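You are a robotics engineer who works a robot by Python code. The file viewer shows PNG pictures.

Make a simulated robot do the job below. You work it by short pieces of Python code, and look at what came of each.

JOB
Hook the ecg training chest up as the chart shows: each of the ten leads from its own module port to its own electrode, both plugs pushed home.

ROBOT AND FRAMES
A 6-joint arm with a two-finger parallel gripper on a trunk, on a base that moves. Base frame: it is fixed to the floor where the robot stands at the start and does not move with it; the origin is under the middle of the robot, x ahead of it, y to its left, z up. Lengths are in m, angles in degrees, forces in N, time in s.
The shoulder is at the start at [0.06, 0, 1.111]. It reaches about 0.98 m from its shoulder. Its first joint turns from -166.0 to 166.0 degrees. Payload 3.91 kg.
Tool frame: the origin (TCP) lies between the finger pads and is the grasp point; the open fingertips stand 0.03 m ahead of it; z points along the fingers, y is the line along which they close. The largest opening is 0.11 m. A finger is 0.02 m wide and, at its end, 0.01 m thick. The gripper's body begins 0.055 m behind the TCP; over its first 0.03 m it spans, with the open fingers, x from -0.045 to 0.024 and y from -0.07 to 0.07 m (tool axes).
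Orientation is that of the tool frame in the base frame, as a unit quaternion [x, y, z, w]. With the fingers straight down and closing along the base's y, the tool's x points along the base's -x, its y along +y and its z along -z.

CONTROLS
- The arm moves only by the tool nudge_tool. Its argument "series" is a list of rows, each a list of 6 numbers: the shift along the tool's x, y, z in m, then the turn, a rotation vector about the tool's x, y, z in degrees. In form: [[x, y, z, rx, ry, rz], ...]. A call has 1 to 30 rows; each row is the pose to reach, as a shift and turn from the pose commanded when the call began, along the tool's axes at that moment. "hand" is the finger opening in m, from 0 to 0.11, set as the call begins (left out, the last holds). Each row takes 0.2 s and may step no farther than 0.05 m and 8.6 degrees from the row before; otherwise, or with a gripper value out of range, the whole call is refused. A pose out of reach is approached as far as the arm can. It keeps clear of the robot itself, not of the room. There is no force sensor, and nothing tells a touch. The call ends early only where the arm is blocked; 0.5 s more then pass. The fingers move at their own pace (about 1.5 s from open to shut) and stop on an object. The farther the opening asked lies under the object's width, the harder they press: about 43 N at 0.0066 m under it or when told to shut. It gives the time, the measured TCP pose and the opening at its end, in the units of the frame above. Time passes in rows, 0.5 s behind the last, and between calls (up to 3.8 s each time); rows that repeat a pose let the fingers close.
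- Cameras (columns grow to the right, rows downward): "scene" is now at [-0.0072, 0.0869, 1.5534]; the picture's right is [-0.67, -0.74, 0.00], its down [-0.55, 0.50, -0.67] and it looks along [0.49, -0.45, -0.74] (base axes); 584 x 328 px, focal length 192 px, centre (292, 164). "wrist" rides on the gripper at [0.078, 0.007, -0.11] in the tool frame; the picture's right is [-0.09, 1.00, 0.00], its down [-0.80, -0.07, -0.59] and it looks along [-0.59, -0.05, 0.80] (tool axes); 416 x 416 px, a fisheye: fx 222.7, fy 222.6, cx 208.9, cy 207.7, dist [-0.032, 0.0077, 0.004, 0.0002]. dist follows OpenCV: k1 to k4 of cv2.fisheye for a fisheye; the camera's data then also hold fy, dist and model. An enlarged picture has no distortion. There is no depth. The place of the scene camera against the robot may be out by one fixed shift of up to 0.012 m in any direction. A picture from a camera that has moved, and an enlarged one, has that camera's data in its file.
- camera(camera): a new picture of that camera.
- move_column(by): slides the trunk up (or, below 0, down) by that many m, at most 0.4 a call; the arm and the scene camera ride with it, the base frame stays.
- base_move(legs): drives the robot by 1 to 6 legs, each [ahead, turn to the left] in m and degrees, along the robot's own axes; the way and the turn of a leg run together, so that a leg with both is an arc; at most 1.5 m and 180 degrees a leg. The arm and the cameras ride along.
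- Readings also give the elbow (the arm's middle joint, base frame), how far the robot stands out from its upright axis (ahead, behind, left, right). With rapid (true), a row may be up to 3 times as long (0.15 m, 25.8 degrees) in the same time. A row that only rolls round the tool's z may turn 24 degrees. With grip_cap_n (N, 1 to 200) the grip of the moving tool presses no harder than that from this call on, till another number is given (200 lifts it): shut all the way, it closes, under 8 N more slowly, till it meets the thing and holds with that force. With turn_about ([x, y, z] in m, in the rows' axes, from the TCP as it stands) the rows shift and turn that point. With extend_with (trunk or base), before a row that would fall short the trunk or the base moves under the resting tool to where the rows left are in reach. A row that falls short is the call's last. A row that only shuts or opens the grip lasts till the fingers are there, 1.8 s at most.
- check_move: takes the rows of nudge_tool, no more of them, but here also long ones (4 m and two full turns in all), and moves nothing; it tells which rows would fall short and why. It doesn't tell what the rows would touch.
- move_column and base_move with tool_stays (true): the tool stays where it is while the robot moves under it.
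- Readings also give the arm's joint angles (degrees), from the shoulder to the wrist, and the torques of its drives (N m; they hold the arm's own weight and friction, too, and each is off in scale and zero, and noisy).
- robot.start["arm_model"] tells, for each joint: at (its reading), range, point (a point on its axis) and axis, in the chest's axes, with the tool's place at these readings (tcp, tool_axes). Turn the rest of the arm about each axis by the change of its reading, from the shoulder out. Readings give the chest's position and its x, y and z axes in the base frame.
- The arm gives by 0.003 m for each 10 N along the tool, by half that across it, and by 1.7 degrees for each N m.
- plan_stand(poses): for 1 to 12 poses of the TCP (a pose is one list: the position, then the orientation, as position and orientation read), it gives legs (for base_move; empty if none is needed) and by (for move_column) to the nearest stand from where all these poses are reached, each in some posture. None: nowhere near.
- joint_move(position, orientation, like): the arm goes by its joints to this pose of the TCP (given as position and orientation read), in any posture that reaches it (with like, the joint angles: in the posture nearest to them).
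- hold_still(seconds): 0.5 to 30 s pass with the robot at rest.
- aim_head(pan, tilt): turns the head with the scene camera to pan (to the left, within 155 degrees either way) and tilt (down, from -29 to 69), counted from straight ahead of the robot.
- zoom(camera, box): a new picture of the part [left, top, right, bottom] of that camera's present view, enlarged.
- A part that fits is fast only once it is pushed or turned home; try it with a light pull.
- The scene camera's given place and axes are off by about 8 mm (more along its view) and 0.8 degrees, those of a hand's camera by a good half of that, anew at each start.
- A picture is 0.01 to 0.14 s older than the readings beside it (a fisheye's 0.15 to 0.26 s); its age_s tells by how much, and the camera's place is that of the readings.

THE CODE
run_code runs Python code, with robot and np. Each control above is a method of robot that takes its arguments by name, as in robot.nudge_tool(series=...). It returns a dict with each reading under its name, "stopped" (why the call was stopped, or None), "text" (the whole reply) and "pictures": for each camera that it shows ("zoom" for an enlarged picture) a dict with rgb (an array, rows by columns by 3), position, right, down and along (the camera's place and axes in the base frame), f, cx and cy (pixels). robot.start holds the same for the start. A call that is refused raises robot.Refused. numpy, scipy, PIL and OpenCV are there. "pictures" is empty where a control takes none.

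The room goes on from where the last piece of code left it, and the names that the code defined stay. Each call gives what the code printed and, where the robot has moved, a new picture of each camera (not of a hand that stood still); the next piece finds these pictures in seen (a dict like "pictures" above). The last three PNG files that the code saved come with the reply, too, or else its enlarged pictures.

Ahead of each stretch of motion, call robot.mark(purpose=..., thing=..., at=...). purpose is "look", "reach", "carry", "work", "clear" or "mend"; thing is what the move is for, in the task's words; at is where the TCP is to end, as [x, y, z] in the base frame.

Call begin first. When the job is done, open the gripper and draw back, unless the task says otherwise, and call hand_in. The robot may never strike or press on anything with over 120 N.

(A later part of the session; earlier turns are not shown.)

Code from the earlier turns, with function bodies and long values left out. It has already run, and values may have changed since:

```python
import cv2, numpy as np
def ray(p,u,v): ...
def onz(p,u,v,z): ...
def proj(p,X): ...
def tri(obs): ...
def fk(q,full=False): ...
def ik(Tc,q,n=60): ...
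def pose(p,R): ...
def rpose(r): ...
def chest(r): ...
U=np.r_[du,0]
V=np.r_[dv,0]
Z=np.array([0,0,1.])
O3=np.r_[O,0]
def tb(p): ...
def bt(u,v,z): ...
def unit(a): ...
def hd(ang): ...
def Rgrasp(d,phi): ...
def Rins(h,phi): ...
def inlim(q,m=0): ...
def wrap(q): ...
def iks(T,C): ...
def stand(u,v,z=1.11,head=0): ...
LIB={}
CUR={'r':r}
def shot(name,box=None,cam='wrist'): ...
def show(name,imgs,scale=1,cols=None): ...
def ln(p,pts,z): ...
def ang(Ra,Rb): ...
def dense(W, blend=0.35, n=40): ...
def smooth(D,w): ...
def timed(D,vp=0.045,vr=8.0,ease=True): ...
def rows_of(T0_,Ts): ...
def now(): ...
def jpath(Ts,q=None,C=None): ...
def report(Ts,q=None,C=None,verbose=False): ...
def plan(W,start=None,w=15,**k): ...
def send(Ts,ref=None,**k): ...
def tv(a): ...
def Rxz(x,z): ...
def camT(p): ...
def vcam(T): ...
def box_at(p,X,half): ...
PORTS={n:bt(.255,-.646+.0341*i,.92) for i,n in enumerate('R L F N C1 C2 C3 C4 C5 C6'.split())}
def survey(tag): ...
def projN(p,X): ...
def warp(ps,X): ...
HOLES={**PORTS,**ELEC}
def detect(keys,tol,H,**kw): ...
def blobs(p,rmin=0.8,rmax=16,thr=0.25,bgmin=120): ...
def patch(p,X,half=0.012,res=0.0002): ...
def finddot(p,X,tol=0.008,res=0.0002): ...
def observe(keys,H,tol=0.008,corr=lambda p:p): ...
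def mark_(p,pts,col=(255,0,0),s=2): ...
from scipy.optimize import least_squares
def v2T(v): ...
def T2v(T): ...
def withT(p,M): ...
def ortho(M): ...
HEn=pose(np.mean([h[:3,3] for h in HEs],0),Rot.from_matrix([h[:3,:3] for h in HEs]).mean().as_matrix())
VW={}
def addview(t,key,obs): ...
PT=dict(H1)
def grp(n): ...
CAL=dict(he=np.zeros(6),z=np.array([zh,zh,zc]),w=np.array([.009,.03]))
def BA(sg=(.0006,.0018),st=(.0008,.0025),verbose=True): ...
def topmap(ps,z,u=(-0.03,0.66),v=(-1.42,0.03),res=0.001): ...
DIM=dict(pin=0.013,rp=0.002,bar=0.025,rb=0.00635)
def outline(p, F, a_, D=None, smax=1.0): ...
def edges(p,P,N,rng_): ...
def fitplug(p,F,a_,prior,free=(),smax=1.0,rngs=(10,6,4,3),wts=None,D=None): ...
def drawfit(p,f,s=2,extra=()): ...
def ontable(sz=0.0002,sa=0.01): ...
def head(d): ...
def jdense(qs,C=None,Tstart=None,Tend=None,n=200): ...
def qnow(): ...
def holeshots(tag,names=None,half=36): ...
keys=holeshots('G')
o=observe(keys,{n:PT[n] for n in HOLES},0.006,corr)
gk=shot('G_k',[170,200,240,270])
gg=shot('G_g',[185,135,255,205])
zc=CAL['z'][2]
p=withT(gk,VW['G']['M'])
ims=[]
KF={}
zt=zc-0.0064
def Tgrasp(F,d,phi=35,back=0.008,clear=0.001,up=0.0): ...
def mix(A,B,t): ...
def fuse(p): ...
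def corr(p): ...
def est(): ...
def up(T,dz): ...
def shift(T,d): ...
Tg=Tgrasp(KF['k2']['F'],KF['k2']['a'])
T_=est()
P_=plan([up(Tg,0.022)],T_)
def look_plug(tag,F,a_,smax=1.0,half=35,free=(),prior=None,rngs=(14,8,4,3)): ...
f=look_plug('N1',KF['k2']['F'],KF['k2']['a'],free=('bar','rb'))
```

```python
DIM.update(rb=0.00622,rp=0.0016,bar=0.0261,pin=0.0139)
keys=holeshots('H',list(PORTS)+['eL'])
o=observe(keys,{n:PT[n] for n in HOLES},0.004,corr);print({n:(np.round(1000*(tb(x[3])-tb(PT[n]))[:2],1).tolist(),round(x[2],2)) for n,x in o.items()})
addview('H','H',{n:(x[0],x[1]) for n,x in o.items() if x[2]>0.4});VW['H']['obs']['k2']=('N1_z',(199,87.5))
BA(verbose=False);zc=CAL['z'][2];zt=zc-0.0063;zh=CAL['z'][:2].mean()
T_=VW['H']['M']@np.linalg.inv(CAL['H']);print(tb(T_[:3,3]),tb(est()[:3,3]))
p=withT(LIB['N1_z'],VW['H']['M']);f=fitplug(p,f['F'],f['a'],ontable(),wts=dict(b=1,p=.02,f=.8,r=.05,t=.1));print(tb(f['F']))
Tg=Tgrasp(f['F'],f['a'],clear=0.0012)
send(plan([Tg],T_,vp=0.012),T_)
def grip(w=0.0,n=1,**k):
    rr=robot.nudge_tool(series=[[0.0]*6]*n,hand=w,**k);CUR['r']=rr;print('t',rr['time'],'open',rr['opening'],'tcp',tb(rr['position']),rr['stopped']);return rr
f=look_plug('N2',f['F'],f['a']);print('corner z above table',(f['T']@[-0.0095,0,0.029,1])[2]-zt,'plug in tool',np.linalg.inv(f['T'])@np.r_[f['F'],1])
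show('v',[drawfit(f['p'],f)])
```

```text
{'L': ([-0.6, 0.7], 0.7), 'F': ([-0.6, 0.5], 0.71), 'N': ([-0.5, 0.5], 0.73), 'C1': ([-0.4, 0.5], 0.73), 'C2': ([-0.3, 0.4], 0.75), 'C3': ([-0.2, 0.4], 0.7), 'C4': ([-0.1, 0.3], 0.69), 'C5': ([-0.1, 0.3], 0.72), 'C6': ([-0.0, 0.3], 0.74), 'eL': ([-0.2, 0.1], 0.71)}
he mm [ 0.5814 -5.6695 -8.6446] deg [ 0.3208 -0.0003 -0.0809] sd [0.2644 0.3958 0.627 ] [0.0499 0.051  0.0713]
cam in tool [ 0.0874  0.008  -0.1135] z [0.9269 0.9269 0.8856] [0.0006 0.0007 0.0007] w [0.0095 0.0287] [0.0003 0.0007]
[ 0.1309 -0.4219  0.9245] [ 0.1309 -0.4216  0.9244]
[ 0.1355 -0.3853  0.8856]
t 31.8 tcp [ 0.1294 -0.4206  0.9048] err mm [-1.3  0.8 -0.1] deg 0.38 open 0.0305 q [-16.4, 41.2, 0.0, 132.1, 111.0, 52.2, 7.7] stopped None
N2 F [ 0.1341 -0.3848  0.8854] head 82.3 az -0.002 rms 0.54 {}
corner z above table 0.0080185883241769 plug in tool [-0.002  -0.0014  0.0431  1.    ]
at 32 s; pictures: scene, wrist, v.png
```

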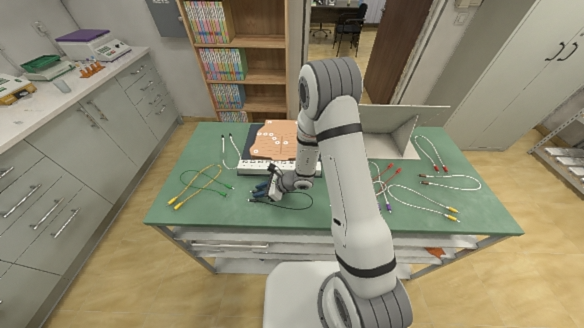

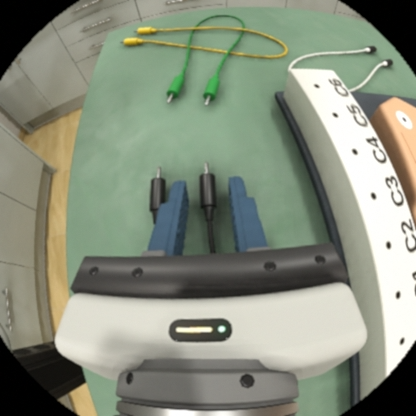

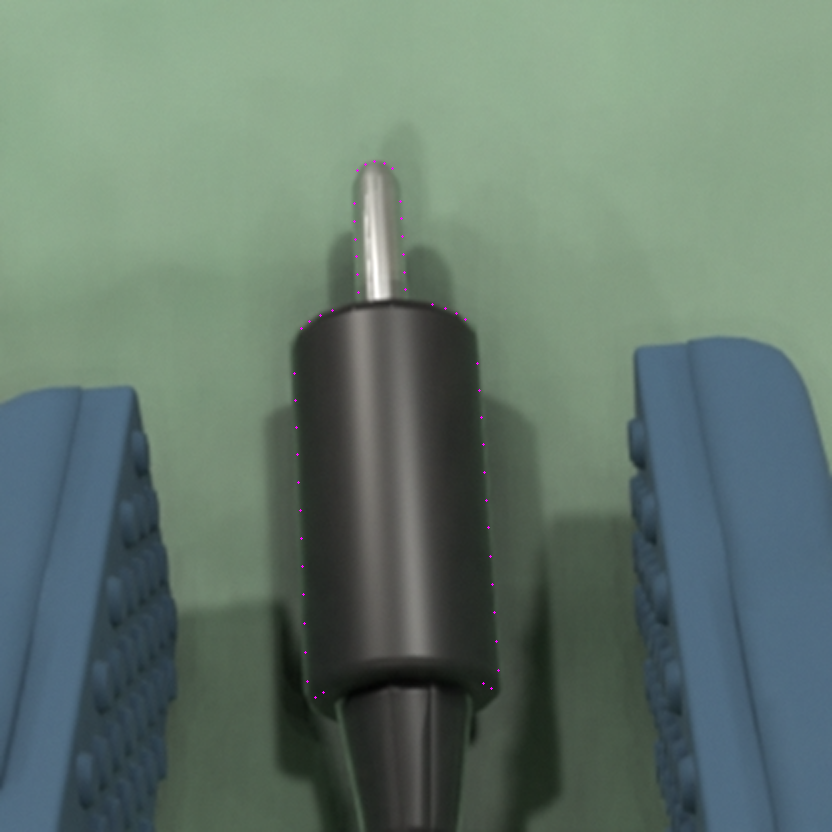

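```python
def corr(p):
    T=fuse(p);q=withT(p,T@CAL['H']);q['Tf']=T;return q
def look_plug(tag,F,a_,smax=1.0,half=35,free=(),prior=None,rngs=(14,8,4,3)):
    p0=corr(shot(tag));p=corr(shot(tag+'_z',box_at(p0,np.array(F)-0.006*np.array(a_),half)))
    f=fitplug(p,F,a_,prior or ontable(),free=free,smax=smax,rngs=rngs,wts=dict(b=1,p=.02,f=.8,r=.1,t=.1));f['p']=p;f['T']=p['Tf']
    Ti=np.linalg.inv(f['T']);f['Ft']=(Ti@np.r_[f['F'],1])[:3];f['at']=Ti[:3,:3]@f['a']
    print(tag,'F',tb(f['F']),'head %.1f'%head(f['a']),'az %.3f'%f['a'][2],'rms %.2f'%f['rms'],{k:round(f['D'][k]*1000,2) for k in free},'in tool',f['Ft']*1000,f['at'],'corner %.1f'%(1000*((f['T']@[-0.0095,0,0.029,1])[2]-zt)))
    return f
f=look_plug('N2',f['F'],f['a'],free=('rb',))
grip(0.0)
f=look_plug('N3',f['F'],f['a'],smax=0.008,free=('rb',))
show('v',[drawfit(f['p'],f)])
```

```text
N2 F [ 0.1341 -0.3848  0.8856] head 82.4 az -0.002 rms 0.45 {'rb': np.float64(6.19)} in tool [ 4.8576 -0.5095 41.0688] [ 0.5742 -0.003   0.8187] corner 1.5
t 32.8 open 0.0115 tcp [ 0.1297 -0.4204  0.9046] None
N3 F [ 0.1345 -0.3856  0.8856] head 82.6 az -0.002 rms 0.46 {'rb': np.float64(6.26)} in tool [ 4.5207 -0.176  40.2184] [ 0.5746 -0.005   0.8184] corner 1.3
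at 33 s; pictures: scene, wrist, v.png
```

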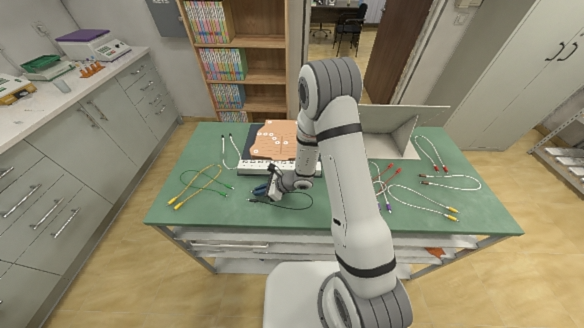

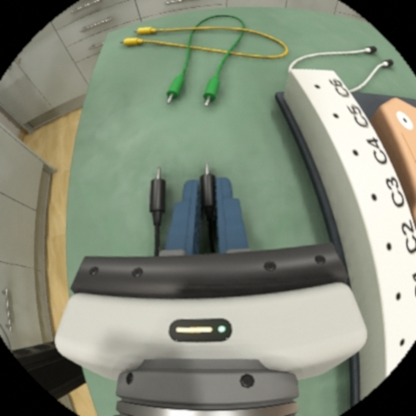

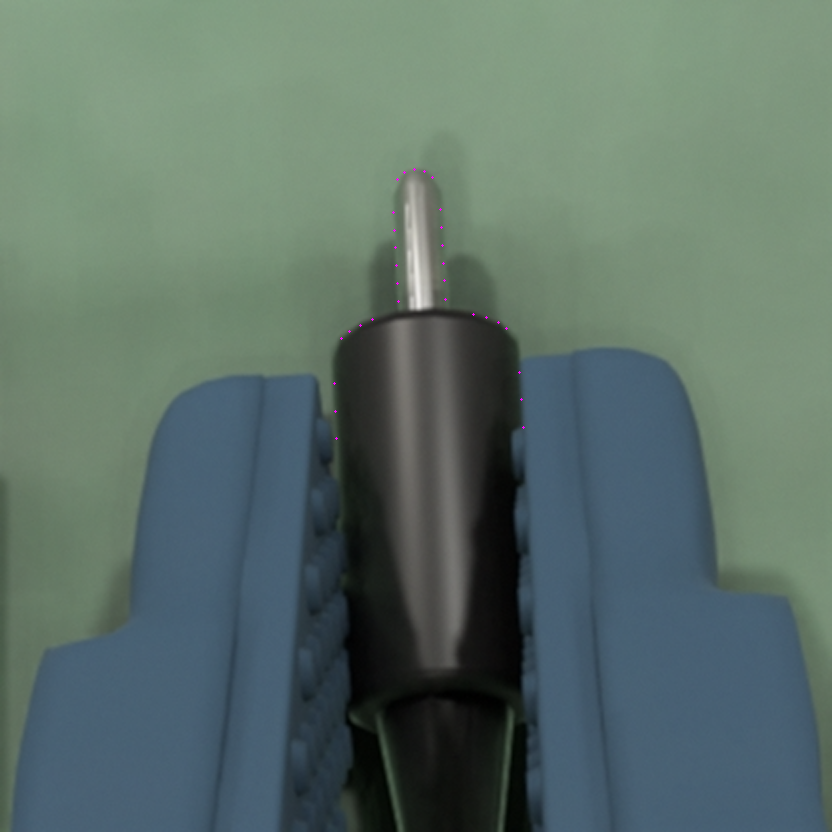

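```python
HELD=dict(f)
sa=shot('S2',cam='scene');sb=shot('S2_h',[235,160,335,216],'scene');sc=shot('S2_c',[230,115,330,171],'scene')
show('v',[mark_(sb,[PT[n] for n in HOLES]),mark_(sc,[PT[n] for n in HOLES])],1,1)
```

```text
at 33 s; pictures: v.png
```

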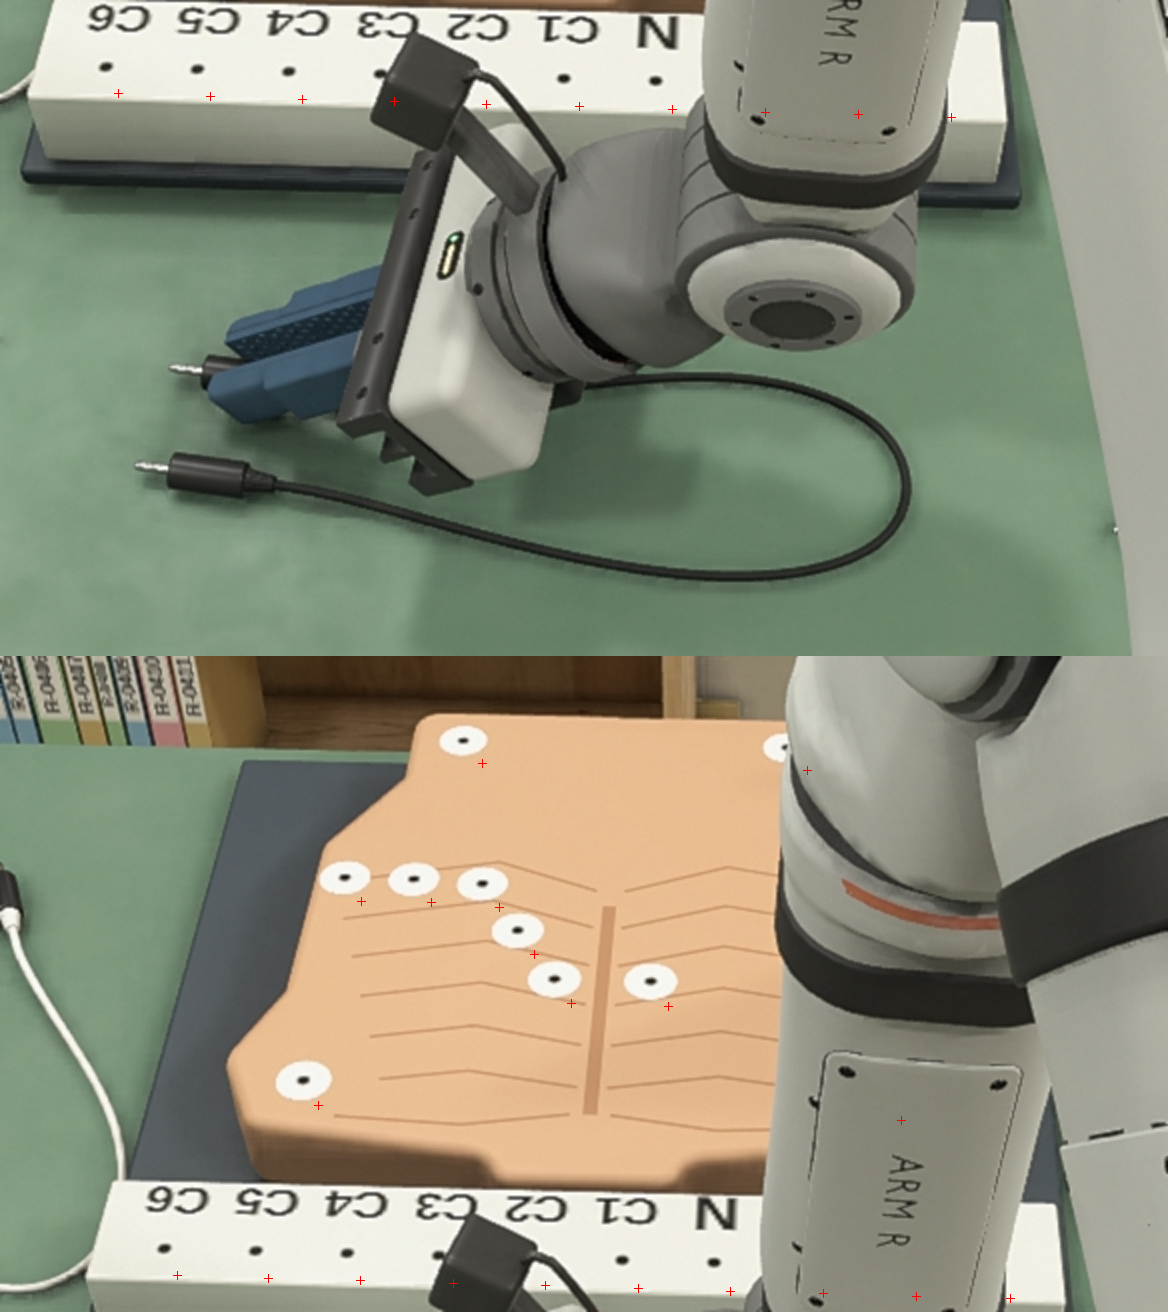

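```python
ob=[(sb,n,(u/2,v/2)) for n,(u,v) in dict(C6=(106,67),C5=(197,69.5),C4=(289,71.5),C1=(564,78.5),N=(656,81),k1=(135,466)).items()]
ob+=[(sc,n,(u/2,(v-656)/2)) for n,(u,v) in dict(eF=(463,741),e6=(345,877.5),e5=(414,879.5),e4=(482.5,884),e3=(517.5,930.5),e2=(555,979),e1=(651,981.5),eL=(303.5,1080.5)).items()]
def sres(x): return np.r_[np.ravel([(proj(withT(p,ortho(camT(p))@v2T(x)),PT[n])-uv)/0.5 for p,n,uv in ob]),x[:3]/.012,x[3:]/.014]
s=least_squares(sres,np.zeros(6),x_scale=1e-3);SC=s.x;print(SC[:3]*1000,np.degrees(SC[3:]),np.abs(s.fun).max())
def scorr(p): return withT(p,ortho(camT(p))@v2T(SC))
# hand model (tool frame) and room model (table frame)
def boxpts(x,y,z,n=4): return np.array([[a_,b_,c_] for a_ in np.linspace(*x,n) for b_ in np.linspace(*y,n*2) for c_ in np.linspace(*z,n)])
sph=np.array([unit(v_) for v_ in np.random.default_rng(1).normal(size=(80,3))])
PARTS=dict(body=boxpts((-.045,.024),(-.07,.07),(-.085,-.055)),shell=boxpts((-.028,.028),(-.07,.07),(-.11,-.085)),cam=np.array([.09,.008,-.118])+0.022*sph,wrist=np.r_[[0,0,-.205]+0.065*sph,[0,0,-.14]+0.05*sph])
STAND=[]   # holes with a standing plug
def floor_h(P):
    u,v=P[:,0],P[:,1];h=np.full(len(P),zt)
    h[(u>0.205)&(u<0.62)&(v>-0.685)&(v<-0.30)]=zt+0.008
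    h[(u>0.215)&(u<0.585)&(v>-0.675)&(v<-0.308)]=zh
    for n in STAND:
        c=tb(PT[n]);h[np.hypot(u-c[0],v-c[1])<0.012]=zh+0.037
    m=(v>-1.19)&(v<-0.74)&(u>0.35)&(u<0.57);h[m]=np.maximum(h[m],zt+0.26*np.clip(np.minimum((u[m]-0.33)/0.08,(0.58-u[m])/0.15),0,1))
    h[(u<-0.01)|(v>0.01)|(v<-1.41)|(u>0.64)]=0.3
    return h
def tbN(P): P=P-O3;return np.c_[P@U,P@V,P[:,2]]
def clearance(Ts,tip=None):
    out={}
    parts=dict(PARTS)
    if tip is not None:parts['tip']=np.array([tip])
    for k,P in parts.items():
        c=[]
        for T in Ts:
            X=tbN(P@T[:3,:3].T+T[:3,3]);c.append((X[:,2]-floor_h(X)).min())
        out[k]=(round(1000*min(c)),int(np.argmin(c)))
    return out
def Tins(hole,hdeg,Ft,at,gap):
    # tool pose with the plug upright and its pin tip `gap` above the hole
    at=unit(at);y=unit(np.array([0,1,0.])-at*at[1]);hz=np.cross(at,y)   # hz: tool direction that is to lie along h
    if hz[2]<0:hz=-hz
    h=hd(hdeg);A=np.array([at,hz,np.cross(at,hz)]).T;B=np.array([-Z,h,np.cross(-Z,h)]).T;R=B@A.T
    return pose(np.array(hole)+(gap+DIM['pin'])*Z-R@Ft,R)
def qof(T,q): 
    q2,e=ik(np.linalg.inv(chest(CUR['r']))@T,q);assert e<1e-3,('ik',e,q2);return q2
T_=est();tipt=HELD['Ft']+DIM['pin']*HELD['at']
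for hdeg in(-98,-75,-60,-45):
    o,w=iks(Tins(PT['N'],hdeg,HELD['Ft'],HELD['at'],0.006),chest(CUR['r']));print(hdeg,[(np.round(q).astype(int).tolist(),inlim(q)) for q in o])
```

```text
[-3.097   5.4956 -6.5056] [-0.3375  0.6233  0.2024] 1.0275317005728084
-98 [([-29, 42, 0, 93, -29, 71, 144], True), ([-29, 42, 0, 93, 151, -71, -36], True)]
-75 [([-31, 37, 0, 103, -40, 59, 135], True), ([-31, 37, 0, 103, 140, -59, -45], True)]
-60 [([-32, 33, 0, 110, -48, 50, 130], True), ([-32, 33, 0, 110, 132, -50, -50], True)]
-45 [([-32, 30, 0, 117, -58, 41, 126], True), ([-32, 30, 0, 117, 122, -41, -54], True)]
at 33 s; pictures: none, as the robot has not moved
```

```python
def route(W,T_=None,q=None,w=12,seeds=None,**k):
    # smooth joint-space route through the tool poses W; exact at both ends
    T_=est() if T_ is None else T_;q=qnow() if q is None else q;qs=[qof(T_,q)]
    for i,T in enumerate(W): qs.append(qof(T,qs[-1] if not seeds or seeds[i] is None else seeds[i]))
    D=jdense(qs,Tstart=T_,Tend=W[-1],n=300);return timed(smooth(D,w),**k),T_
def tippath(P_,tip): 
    for T in P_:print(tb((T@np.r_[tip,1])[:3]),end=' ')
    print()
Th=Tins(PT['N'],-80,HELD['Ft'],HELD['at'],0.006)
P_,T_=route([up(T_,0.05),up(Th,0.045),Th],seeds=[None,[-30,37,0,103,-40,59,135],None]);report(P_);print(clearance(P_,tipt));tippath(P_,tipt)
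print(robot.check_move(series=rows_of(T_,P_))['text'])
```

```text
19 rows; lim ok True ikerr 0.0000 maxstep [ 1  5  0  3 11  3 10] end [-31  38   0 101 -37  62 137]
{'body': (42, 0), 'shell': (73, 0), 'cam': (79, 18), 'wrist': (81, 0), 'tip': (6, 18)}
[ 0.1388 -0.3718  0.9077] [ 0.126  -0.3703  0.9344] [ 0.1013 -0.3646  0.9343] [ 0.0794 -0.3631  0.9339] [ 0.0613 -0.3676  0.932 ] [ 0.0483 -0.3776  0.9287] [ 0.0413 -0.3921  0.9246] [ 0.0409 -0.4097  0.9206] [ 0.0468 -0.429   0.9174] [ 0.0588 -0.4487  0.9159] [ 0.0761 -0.4679  0.9166] [ 0.0977 -0.4856  0.9199] [ 0.1228 -0.5012  0.9262] [ 0.1502 -0.5144  0.9353] [ 0.1788 -0.5251  0.9472] [ 0.2075 -0.5334  0.9612] [ 0.2335 -0.5402  0.9748] [ 0.2403 -0.5424  0.9484] [ 0.2391 -0.5421  0.9329] 
every row is in reach
at 33 s; pictures: scene, wrist
```

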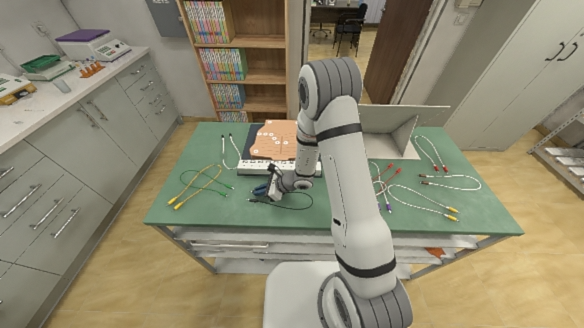

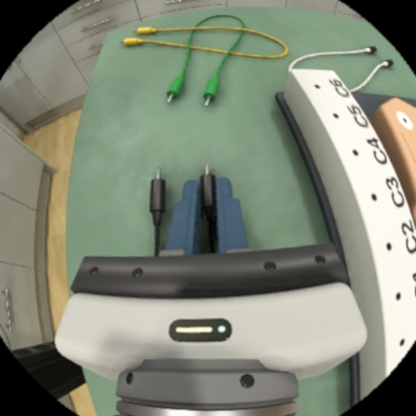

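```python
def croute(W,T_=None,pt=(0,0,0.03),w=18,**k):
    # straight pieces for the tool point pt, corners rounded
    T_=est() if T_ is None else T_;M=pose(pt,np.eye(3));Mi=np.linalg.inv(M)
    D=smooth(dense([T@M for T in [T_]+list(W)]),w);return timed([T@Mi for T in D],**k),T_
def at_point(R,X,pt): return pose(np.array(X)-R@np.array(pt),R)
def slerpR(A,B,t): return mix(pose([0,0,0],A[:3,:3]),pose([0,0,0],B[:3,:3]),t)[:3,:3]
T_=est();F0=(T_@np.r_[HELD['Ft'],1])[:3]
W=[at_point(slerpR(T_,Th,0.1),F0+tv([0,-.005,.04]),HELD['Ft']),at_point(slerpR(T_,Th,0.6),F0+tv([0.04,-.08,.10]),HELD['Ft']),up(Th,0.035),Th]
P_,T_=croute(W,T_);report(P_);print(clearance(P_,tipt));tippath(P_,tipt)
robot.mark(purpose='carry',thing='black lead (N), plug to module port N',at=Th[:3,3].tolist())
send(P_,T_)
sb=shot('S3_h',[225,150,345,218],'scene')
```

```text
14 rows; lim ok True ikerr 0.0000 maxstep [ 2  7  0  3 22  9 21] end [-31  38   0 101 -37  62 137]
{'body': (43, 0), 'shell': (75, 0), 'cam': (79, 13), 'wrist': (84, 0), 'tip': (6, 13)}
[ 0.1361 -0.3739  0.9012] [ 0.1386 -0.3815  0.9227] [ 0.144  -0.393   0.9336] [ 0.1504 -0.4059  0.9416] [ 0.1567 -0.4191  0.9499] [ 0.1632 -0.4327  0.9585] [ 0.1697 -0.4466  0.9672] [ 0.1786 -0.4618  0.9722] [ 0.1908 -0.4786  0.9718] [ 0.2041 -0.496   0.9702] [ 0.2174 -0.5136  0.969 ] [ 0.2307 -0.5312  0.9666] [ 0.2391 -0.5421  0.9477] [ 0.2391 -0.5421  0.9329] 
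t 36.1 tcp [ 0.2372 -0.5226  0.983 ] err mm [1.5 0.4 0.7] deg 0.27 open 0.0114 q [-30.9, 37.8, 0.0, 100.8, -37.0, 61.7, 136.4] stopped None
at 36 s; pictures: scene, wrist, 123_zoom.png
```

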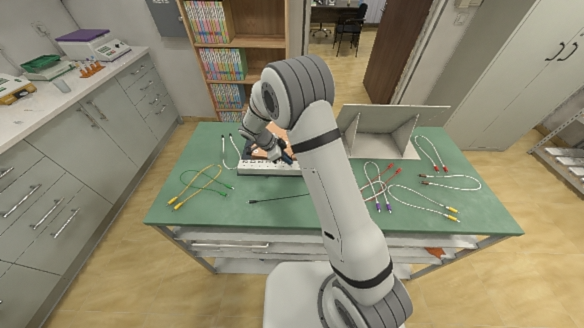

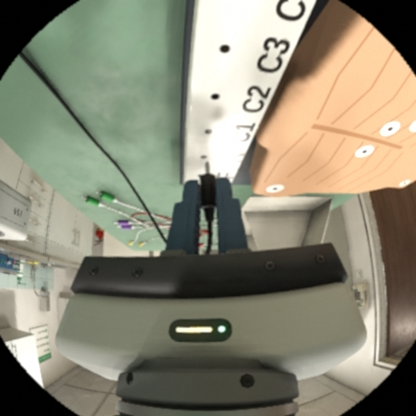

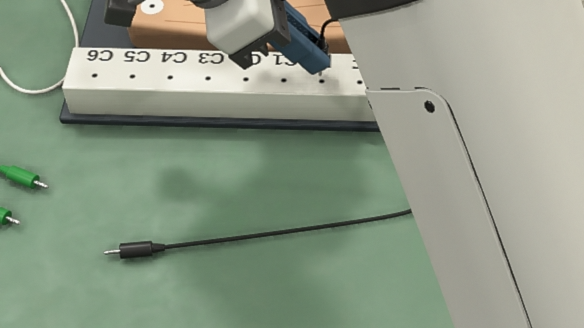

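```python
FREE=set(HOLES)
def pnp(tag,names=None,tol=0.004,minsc=0.35,add=True):
    names=[n for n in (names or HOLES) if n in FREE]
    keys=holeshots(tag,names);o=observe(keys,{n:PT[n] for n in names},tol,corr);o={n:x for n,x in o.items() if x[2]>minsc}
    T0_=fuse(LIB[tag])
    def res(x,o_): 
        M=T0_@v2T(x)@CAL['H'];return np.r_[np.ravel([(proj(withT(LIB[k],M),PT[n])-uv)/0.7 for n,(k,uv,_,_) in o_.items()]),x[:3]/.0006,x[3:]/.0018]
    s=least_squares(res,np.zeros(6),x_scale=1e-3,loss='cauchy',f_scale=2,args=(o,))
    e=np.linalg.norm(s.fun[:-6].reshape(-1,2),axis=1);good={n:x for (n,x),ee in zip(o.items(),e) if ee<3}
    s=least_squares(res,s.x,x_scale=1e-3,args=(good,))
    print(tag,'pnp',dict(zip(o,np.round(e,1).tolist())),'shift',np.round(s.x[:3]*1000,1),np.round(np.degrees(s.x[3:]),2))
    if add and len(good)>=4:addview(tag,tag,{n:(x[0],x[1]) for n,x in good.items()})
    return T0_@v2T(s.x)
def held_fit(tag,T,hole=None,sdepth=0.0005,stilt=0.02,smax=0.009,rngs=(14,8,4,3),half=35):
    M=T@CAL['H'];F=(T@np.r_[HELD['Ft'],1])[:3];a_=T[:3,:3]@HELD['at']
    p=withT(shot(tag+'_z',box_at(withT(LIB[tag],M),F+0.004*a_,half)),M);vw=unit(F-M[:3,3]);pv=unit(vw-a_*(vw@a_));y=T[:3,1]
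    def prior(F2,a2): return np.array([(F2-F)@vw/sdepth,(a2-a_)@pv/stilt,(a2-a_)@y/0.02])
    f=fitplug(p,F,a_,prior,smax=smax,rngs=rngs,wts=dict(b=1,p=.1,f=.8,r=.1,t=.4));f['p']=p;f['T']=T
    Ti=np.linalg.inv(T);f['Ft']=(Ti@np.r_[f['F'],1])[:3];f['at']=Ti[:3,:3]@f['a'];f['tip']=f['F']+DIM['pin']*f['a']
    print(tag,'in tool',f['Ft']*1000,f['at'],'was',HELD['Ft']*1000,'rms %.2f'%f['rms'],f['res'])
    if hole:print('   tip - hole mm (u,v,z)',np.round(1000*(tb(f['tip'])-tb(PT[hole])),2),'lean deg (u,v)',np.round(np.degrees([f['a']@U,f['a']@V]),1))
    return f
def scene_at(tag,X,w=98):
    p0=scorr(shot(tag,cam='scene'));c=proj(p0,X);h=w*328/584;c=np.clip(c,[w/2,h/2],[584-w/2,328-h/2])
    return scorr(shot(tag+'_z',[c[0]-w/2,c[1]-h/2,c[0]+w/2,c[1]+h/2],'scene'))
def crop(p,X,pts=(),r=50,s=8):
    c=np.clip(np.round(proj(p,X)).astype(int),r,np.array(p['rgb'].shape[1::-1])-r);q=dict(p);q['rgb']=p['rgb'][c[1]-r:c[1]+r,c[0]-r:c[0]+r];q['cx']-=c[0]-r;q['cy']-=c[1]-r
    return mark_(q,pts,s=s)
T_=pnp('N4');g=held_fit('N4',T_,'N');sp=scene_at('S4',PT['N'])
show('v',[drawfit(g['p'],g,extra=[PT['N']]),crop(sp,PT['N'],[PT['N'],g['tip']],52)])
```

```text
N4 pnp {'N': 0.7, 'C1': 10.5, 'C2': 0.7, 'C3': 0.3, 'eR': 0.4, 'eN': 1.0, 'e1': 0.2, 'e2': 0.3, 'e3': 0.1} shift [1.1 0.5 0.2] [ 0.   -0.02  0.03]
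N4 in tool [ 4.7019 -0.1225 40.8073] [0.5826 0.0123 0.8127] was [ 4.5207 -0.176  40.2184] rms 0.56 {np.str_('p'): -0.75, np.str_('f'): -0.02, np.str_('b'): 0.42, np.str_('t'): -0.2}
   tip - hole mm (u,v,z) [2.21 1.59 5.52] lean deg (u,v) [0.9 1. ]
at 36 s; pictures: v.png
```

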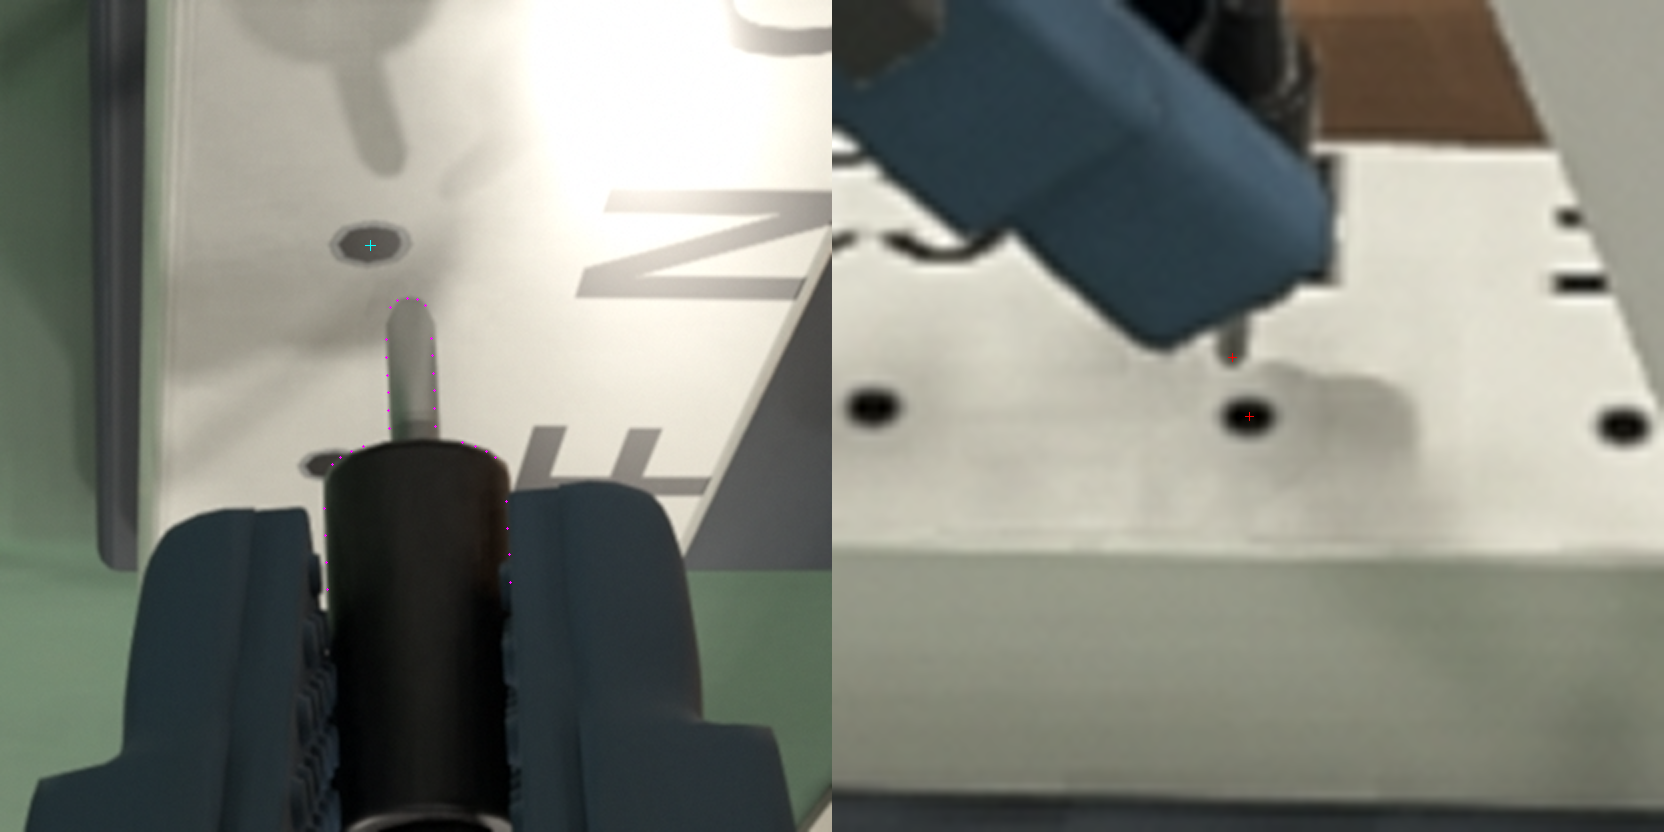

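```python
HELD.update(Ft=g['Ft'],at=unit(g['at']*[1,0.3,1]))
T1=shift(T_,PT['N']+0.001*Z-g['tip']);Tm=up(T1,0.002)
send([Tm,T1],T_)
T_=pnp('N5');g=held_fit('N5',T_,'N');sp=scene_at('S5',PT['N'])
show('v',[drawfit(g['p'],g,extra=[PT['N']]),crop(sp,PT['N'],[PT['N'],g['tip']],52)])
```

```text
t 37.0 tcp [ 0.2331 -0.5233  0.9814] err mm [-2.3 -0.   3.4] deg 0.16 open 0.0114 q [-30.9, 37.7, 0.0, 101.5, -37.2, 61.0, 136.9] stopped None
N5 pnp {'C2': 1.0, 'C3': 0.9, 'eR': 0.3, 'eN': 0.9, 'e1': 0.2, 'e2': 0.2} shift [1.7 1.2 0.7] [ 0.05 -0.02  0.09]
N5 in tool [ 4.4839 -0.1704 41.098 ] [0.5801 0.0058 0.8145] was [ 4.7019 -0.1225 40.8073] rms 0.82 {np.str_('p'): -0.57, np.str_('f'): -0.04, np.str_('b'): 0.22, np.str_('t'): 0.03}
   tip - hole mm (u,v,z) [-0.14  0.27  1.45] lean deg (u,v) [0.6 0.8]
at 37 s; pictures: scene, wrist, v.png
```

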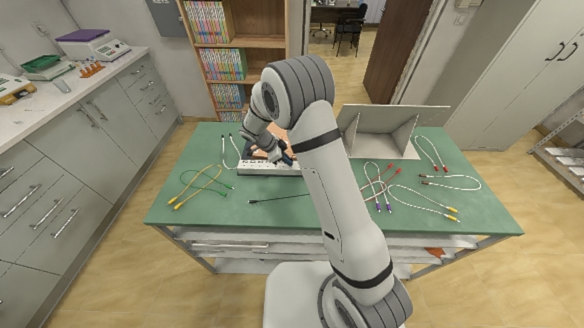

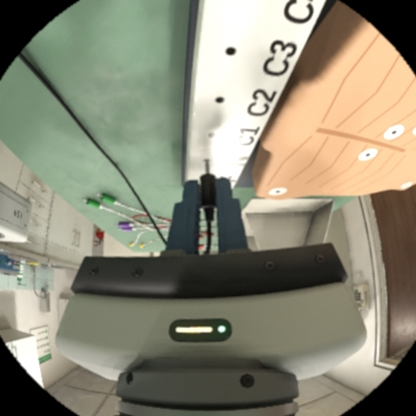

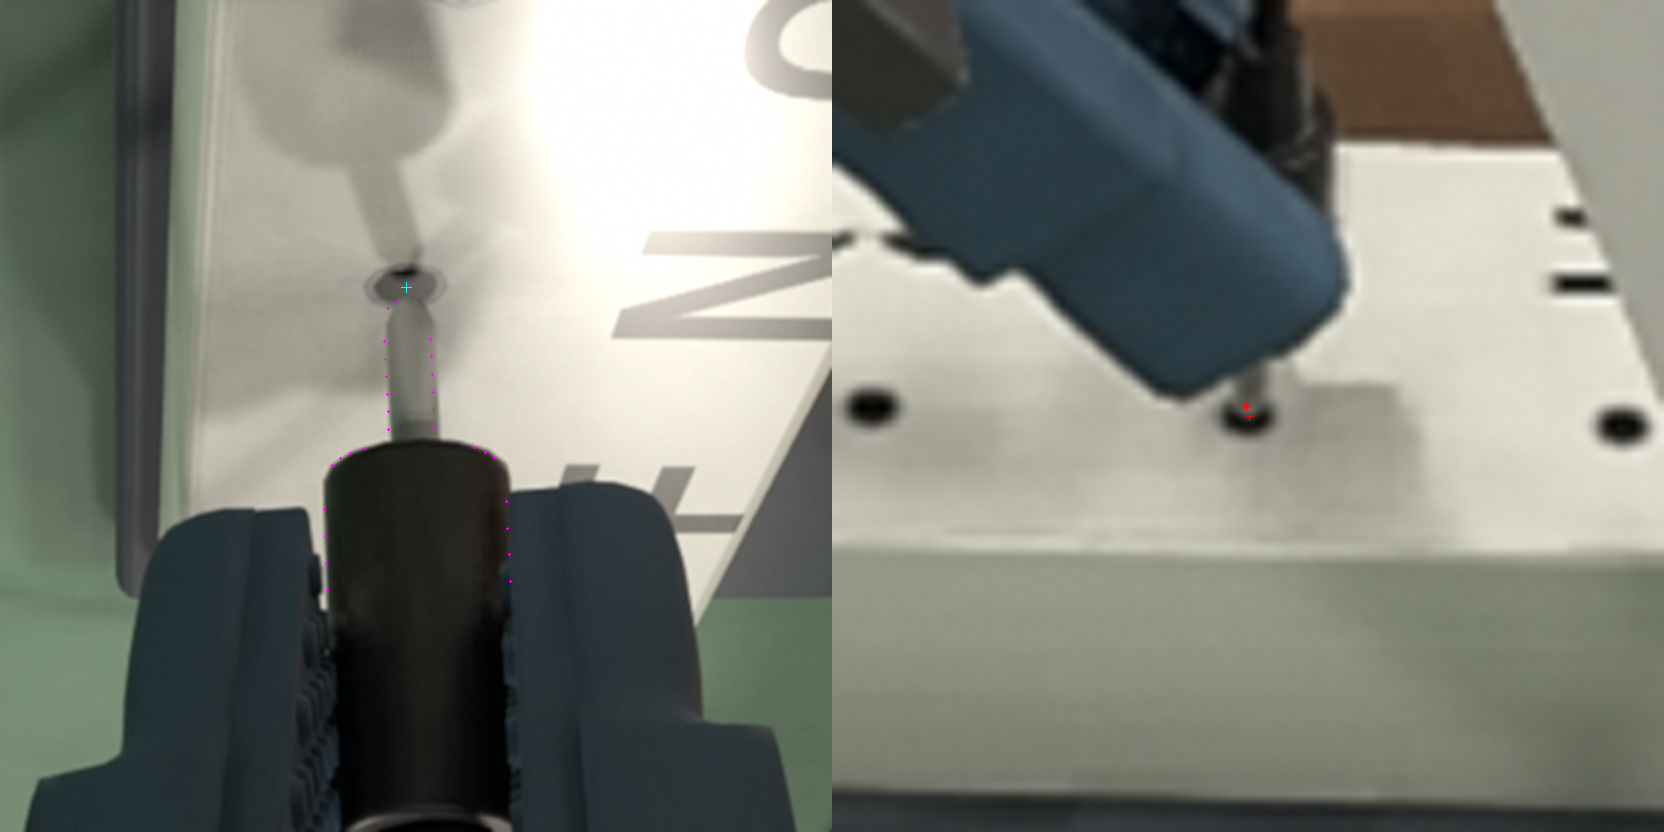

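```python
robot.mark(purpose='work',thing='black lead (N), push plug home in port N',at=up(T_,-0.0154)[:3,3].tolist())
T1=shift(T_,PT['N']-g['tip']);Tseat=up(T1,-DIM['pin'])
send([T1]+[up(T1,-d_) for d_ in (0.004,0.008,0.012,0.015,0.017)],T_);Tcmd=up(T1,-0.017)
T_=pnp('N6');print('tool short of cmd mm',1000*(tb(T_[:3,3])-tb(Tcmd[:3,3])),ang(T_[:3,:3],Tcmd[:3,:3]))
g=held_fit('N6',T_,'N');sp=scene_at('S6',PT['N'])
show('v',[drawfit(g['p'],g,extra=[PT['N']]),crop(sp,PT['N'],[PT['N']],52)])
```

```text
t 38.6 tcp [ 0.2339 -0.5256  0.9646] err mm [-1.5 -2.7  4.5] deg 0.45 open 0.0114 q [-31.1, 39.1, 0.0, 101.8, -38.3, 59.8, 138.4] stopped None
N6 pnp {'C2': 14.3, 'C3': 0.9, 'eR': 0.7, 'eN': 1.5, 'e1': 0.4, 'e2': 0.8} shift [ 1.3  0.5 -1. ] [-0.   -0.01  0.04]
tool short of cmd mm [-0.7539  0.1888  5.6401] 0.537735358409179
N6 in tool [ 2.5876 -0.4714 43.8442] [ 0.5014 -0.0152  0.8651] was [ 4.7019 -0.1225 40.8073] rms 1.10 {np.str_('p'): -0.52, np.str_('f'): -0.08, np.str_('b'): 0.11, np.str_('t'): 1.87}
   tip - hole mm (u,v,z) [ -0.11  -4.5  -12.35] lean deg (u,v) [ 0.8 -4.9]
at 39 s; pictures: scene, wrist, v.png
```

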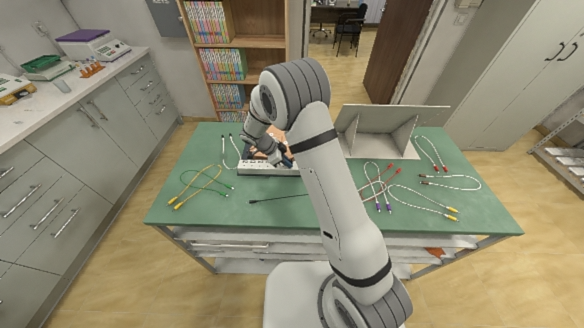

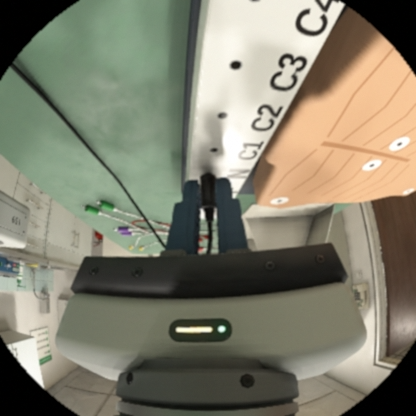

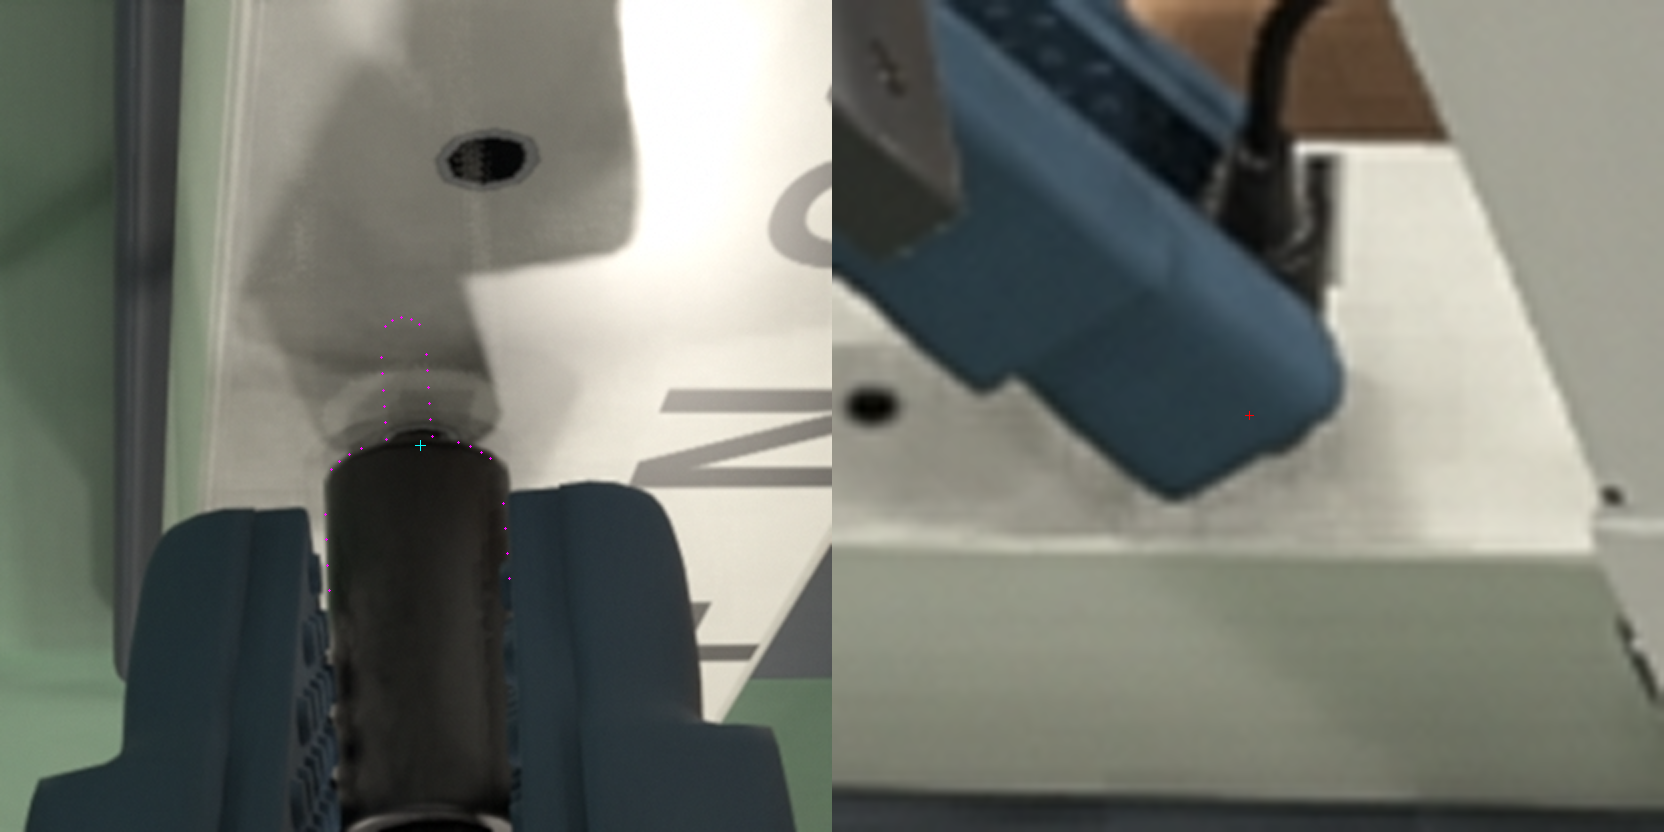

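```python
print(CUR['r']['joint torques'])
def gap_of(T,hole): 
    F=(T@np.r_[HELD['Ft'],1])[:3];return np.round(1000*(tb(F)-tb(PT[hole])),2)
print('front - hole',gap_of(T_,'N'))
send([up(Tcmd,-0.0015),up(Tcmd,-0.003)],Tcmd);Tcmd=up(Tcmd,-0.003);print(CUR['r']['joint torques'])
FREE.discard('N')
T_=pnp('N7',add=False);print('tool short of cmd mm',1000*(tb(T_[:3,3])-tb(Tcmd[:3,3])),ang(T_[:3,:3],Tcmd[:3,:3]),'front - hole',gap_of(T_,'N'))
def tipshot(tag,T):
    M=T@CAL['H'];F=(T@np.r_[HELD['Ft'],1])[:3];return withT(shot(tag+'_z',box_at(withT(LIB[tag],M),F+0.004*T[:3,:3]@HELD['at'],35)),M)
def ring(X,r_,n=24): return [np.array(X)+r_*hd(a_) for a_ in np.linspace(0,360,n,endpoint=False)]
p=tipshot('N7',T_);show('v',[mark_(g['p'],ring(PT['N'],DIM['rb'])),mark_(p,ring(PT['N'],DIM['rb']))])
```

```text
[1.78, -15.29, 0.14, -2.02, 0.57, 0.15, -0.15]
front - hole [-0.58  0.17  2.77]
t 39.0 tcp [ 0.2338 -0.5246  0.9641] err mm [-1.7 -1.7  7. ] deg 0.54 open 0.0114 q [-31.0, 39.3, 0.0, 101.8, -38.3, 59.5, 138.5] stopped None
[2.17, -12.66, 0.11, -0.76, 0.65, 0.14, -0.05]
N7 pnp {'C2': 10.8, 'C3': 0.8, 'eR': 0.6, 'eN': 1.5, 'e1': 0.4, 'e2': 0.8} shift [ 0.9  0.3 -0.5] [0.08 0.   0.03]
tool short of cmd mm [-0.7186  0.0978  6.2225] 0.47940562587514923 front - hole [-0.53  0.2   0.29]
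at 39 s; pictures: scene, wrist, v.png
```

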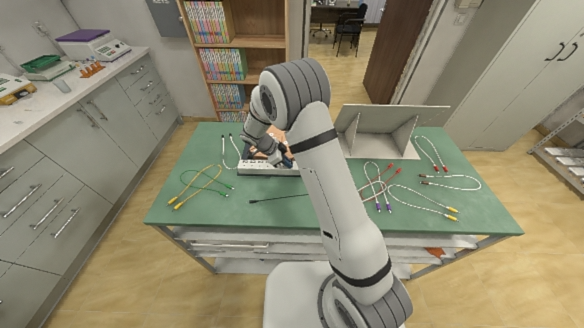

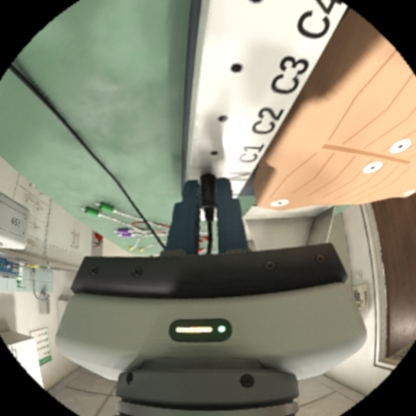

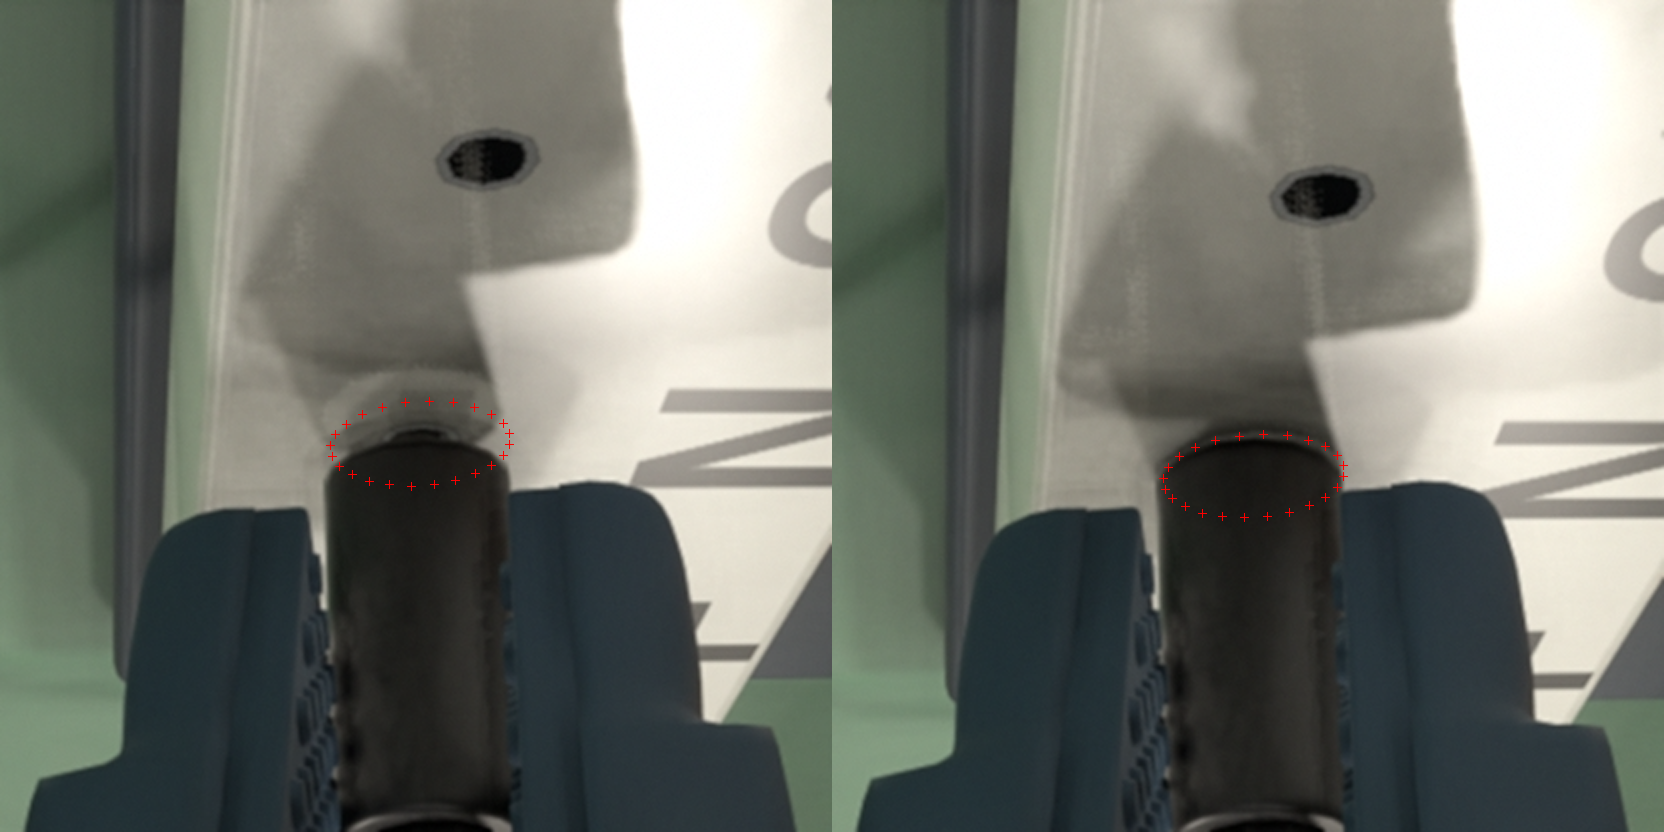

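```python
send([up(Tcmd,-0.0015)],Tcmd);Tcmd=up(Tcmd,-0.0015);print(CUR['r']['joint torques'])
T_=pnp('N8',add=False);print('tool short of cmd mm',1000*(tb(T_[:3,3])-tb(Tcmd[:3,3])),'front - hole',gap_of(T_,'N'));p1=tipshot('N8',T_)
Tp=Tcmd.copy();Tp[2,3]=T_[2,3]+0.0015
send([mix(Tcmd,Tp,0.6),Tp],Tcmd);Tcmd=Tp;print(CUR['r']['joint torques'])
T_=pnp('N9',add=False);print('tool short of cmd mm',1000*(tb(T_[:3,3])-tb(Tcmd[:3,3])),'front - hole',gap_of(T_,'N'));p2=tipshot('N9',T_)
show('v',[mark_(p1,ring(PT['N'],DIM['rb'])),mark_(p2,ring(PT['N'],DIM['rb']))])
```

```text
t 39.4 tcp [ 0.2335 -0.5245  0.964 ] err mm [-2.  -1.6  8.4] deg 0.94 open 0.0114 q [-31.2, 39.3, 0.0, 101.9, -38.6, 59.5, 138.9] stopped None
[1.45, -10.34, 0.22, 0.92, 1.57, -0.16, -0.06]
N8 pnp {'C2': 8.5, 'C3': 0.3, 'e1': 0.8, 'e2': 0.2} shift [1.2 0.7 1. ] [ 0.13  0.02 -0.02]
tool short of cmd mm [-0.5628 -0.1075  6.9859] front - hole [-0.21 -0.16 -0.35]
t 40.0 tcp [ 0.2338 -0.5249  0.9643] err mm [-1.7 -2.   0.2] deg 0.50 open 0.0114 q [-30.9, 38.9, 0.0, 102.2, -38.1, 59.1, 138.3] stopped None
[2.51, -20.76, 0.14, -3.54, -0.32, 2.19, -0.15]
N9 pnp {'C2': 9.7, 'C3': 0.6, 'eR': 0.9, 'eN': 1.2, 'e1': 0.3, 'e2': 0.3} shift [1.2 0.3 0.3] [ 0.12 -0.21  0.12]
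tool short of cmd mm [-0.8052  0.2597 -0.8871] front - hole [-0.69  0.42  0.13]
at 40 s; pictures: scene, wrist, v.png
```

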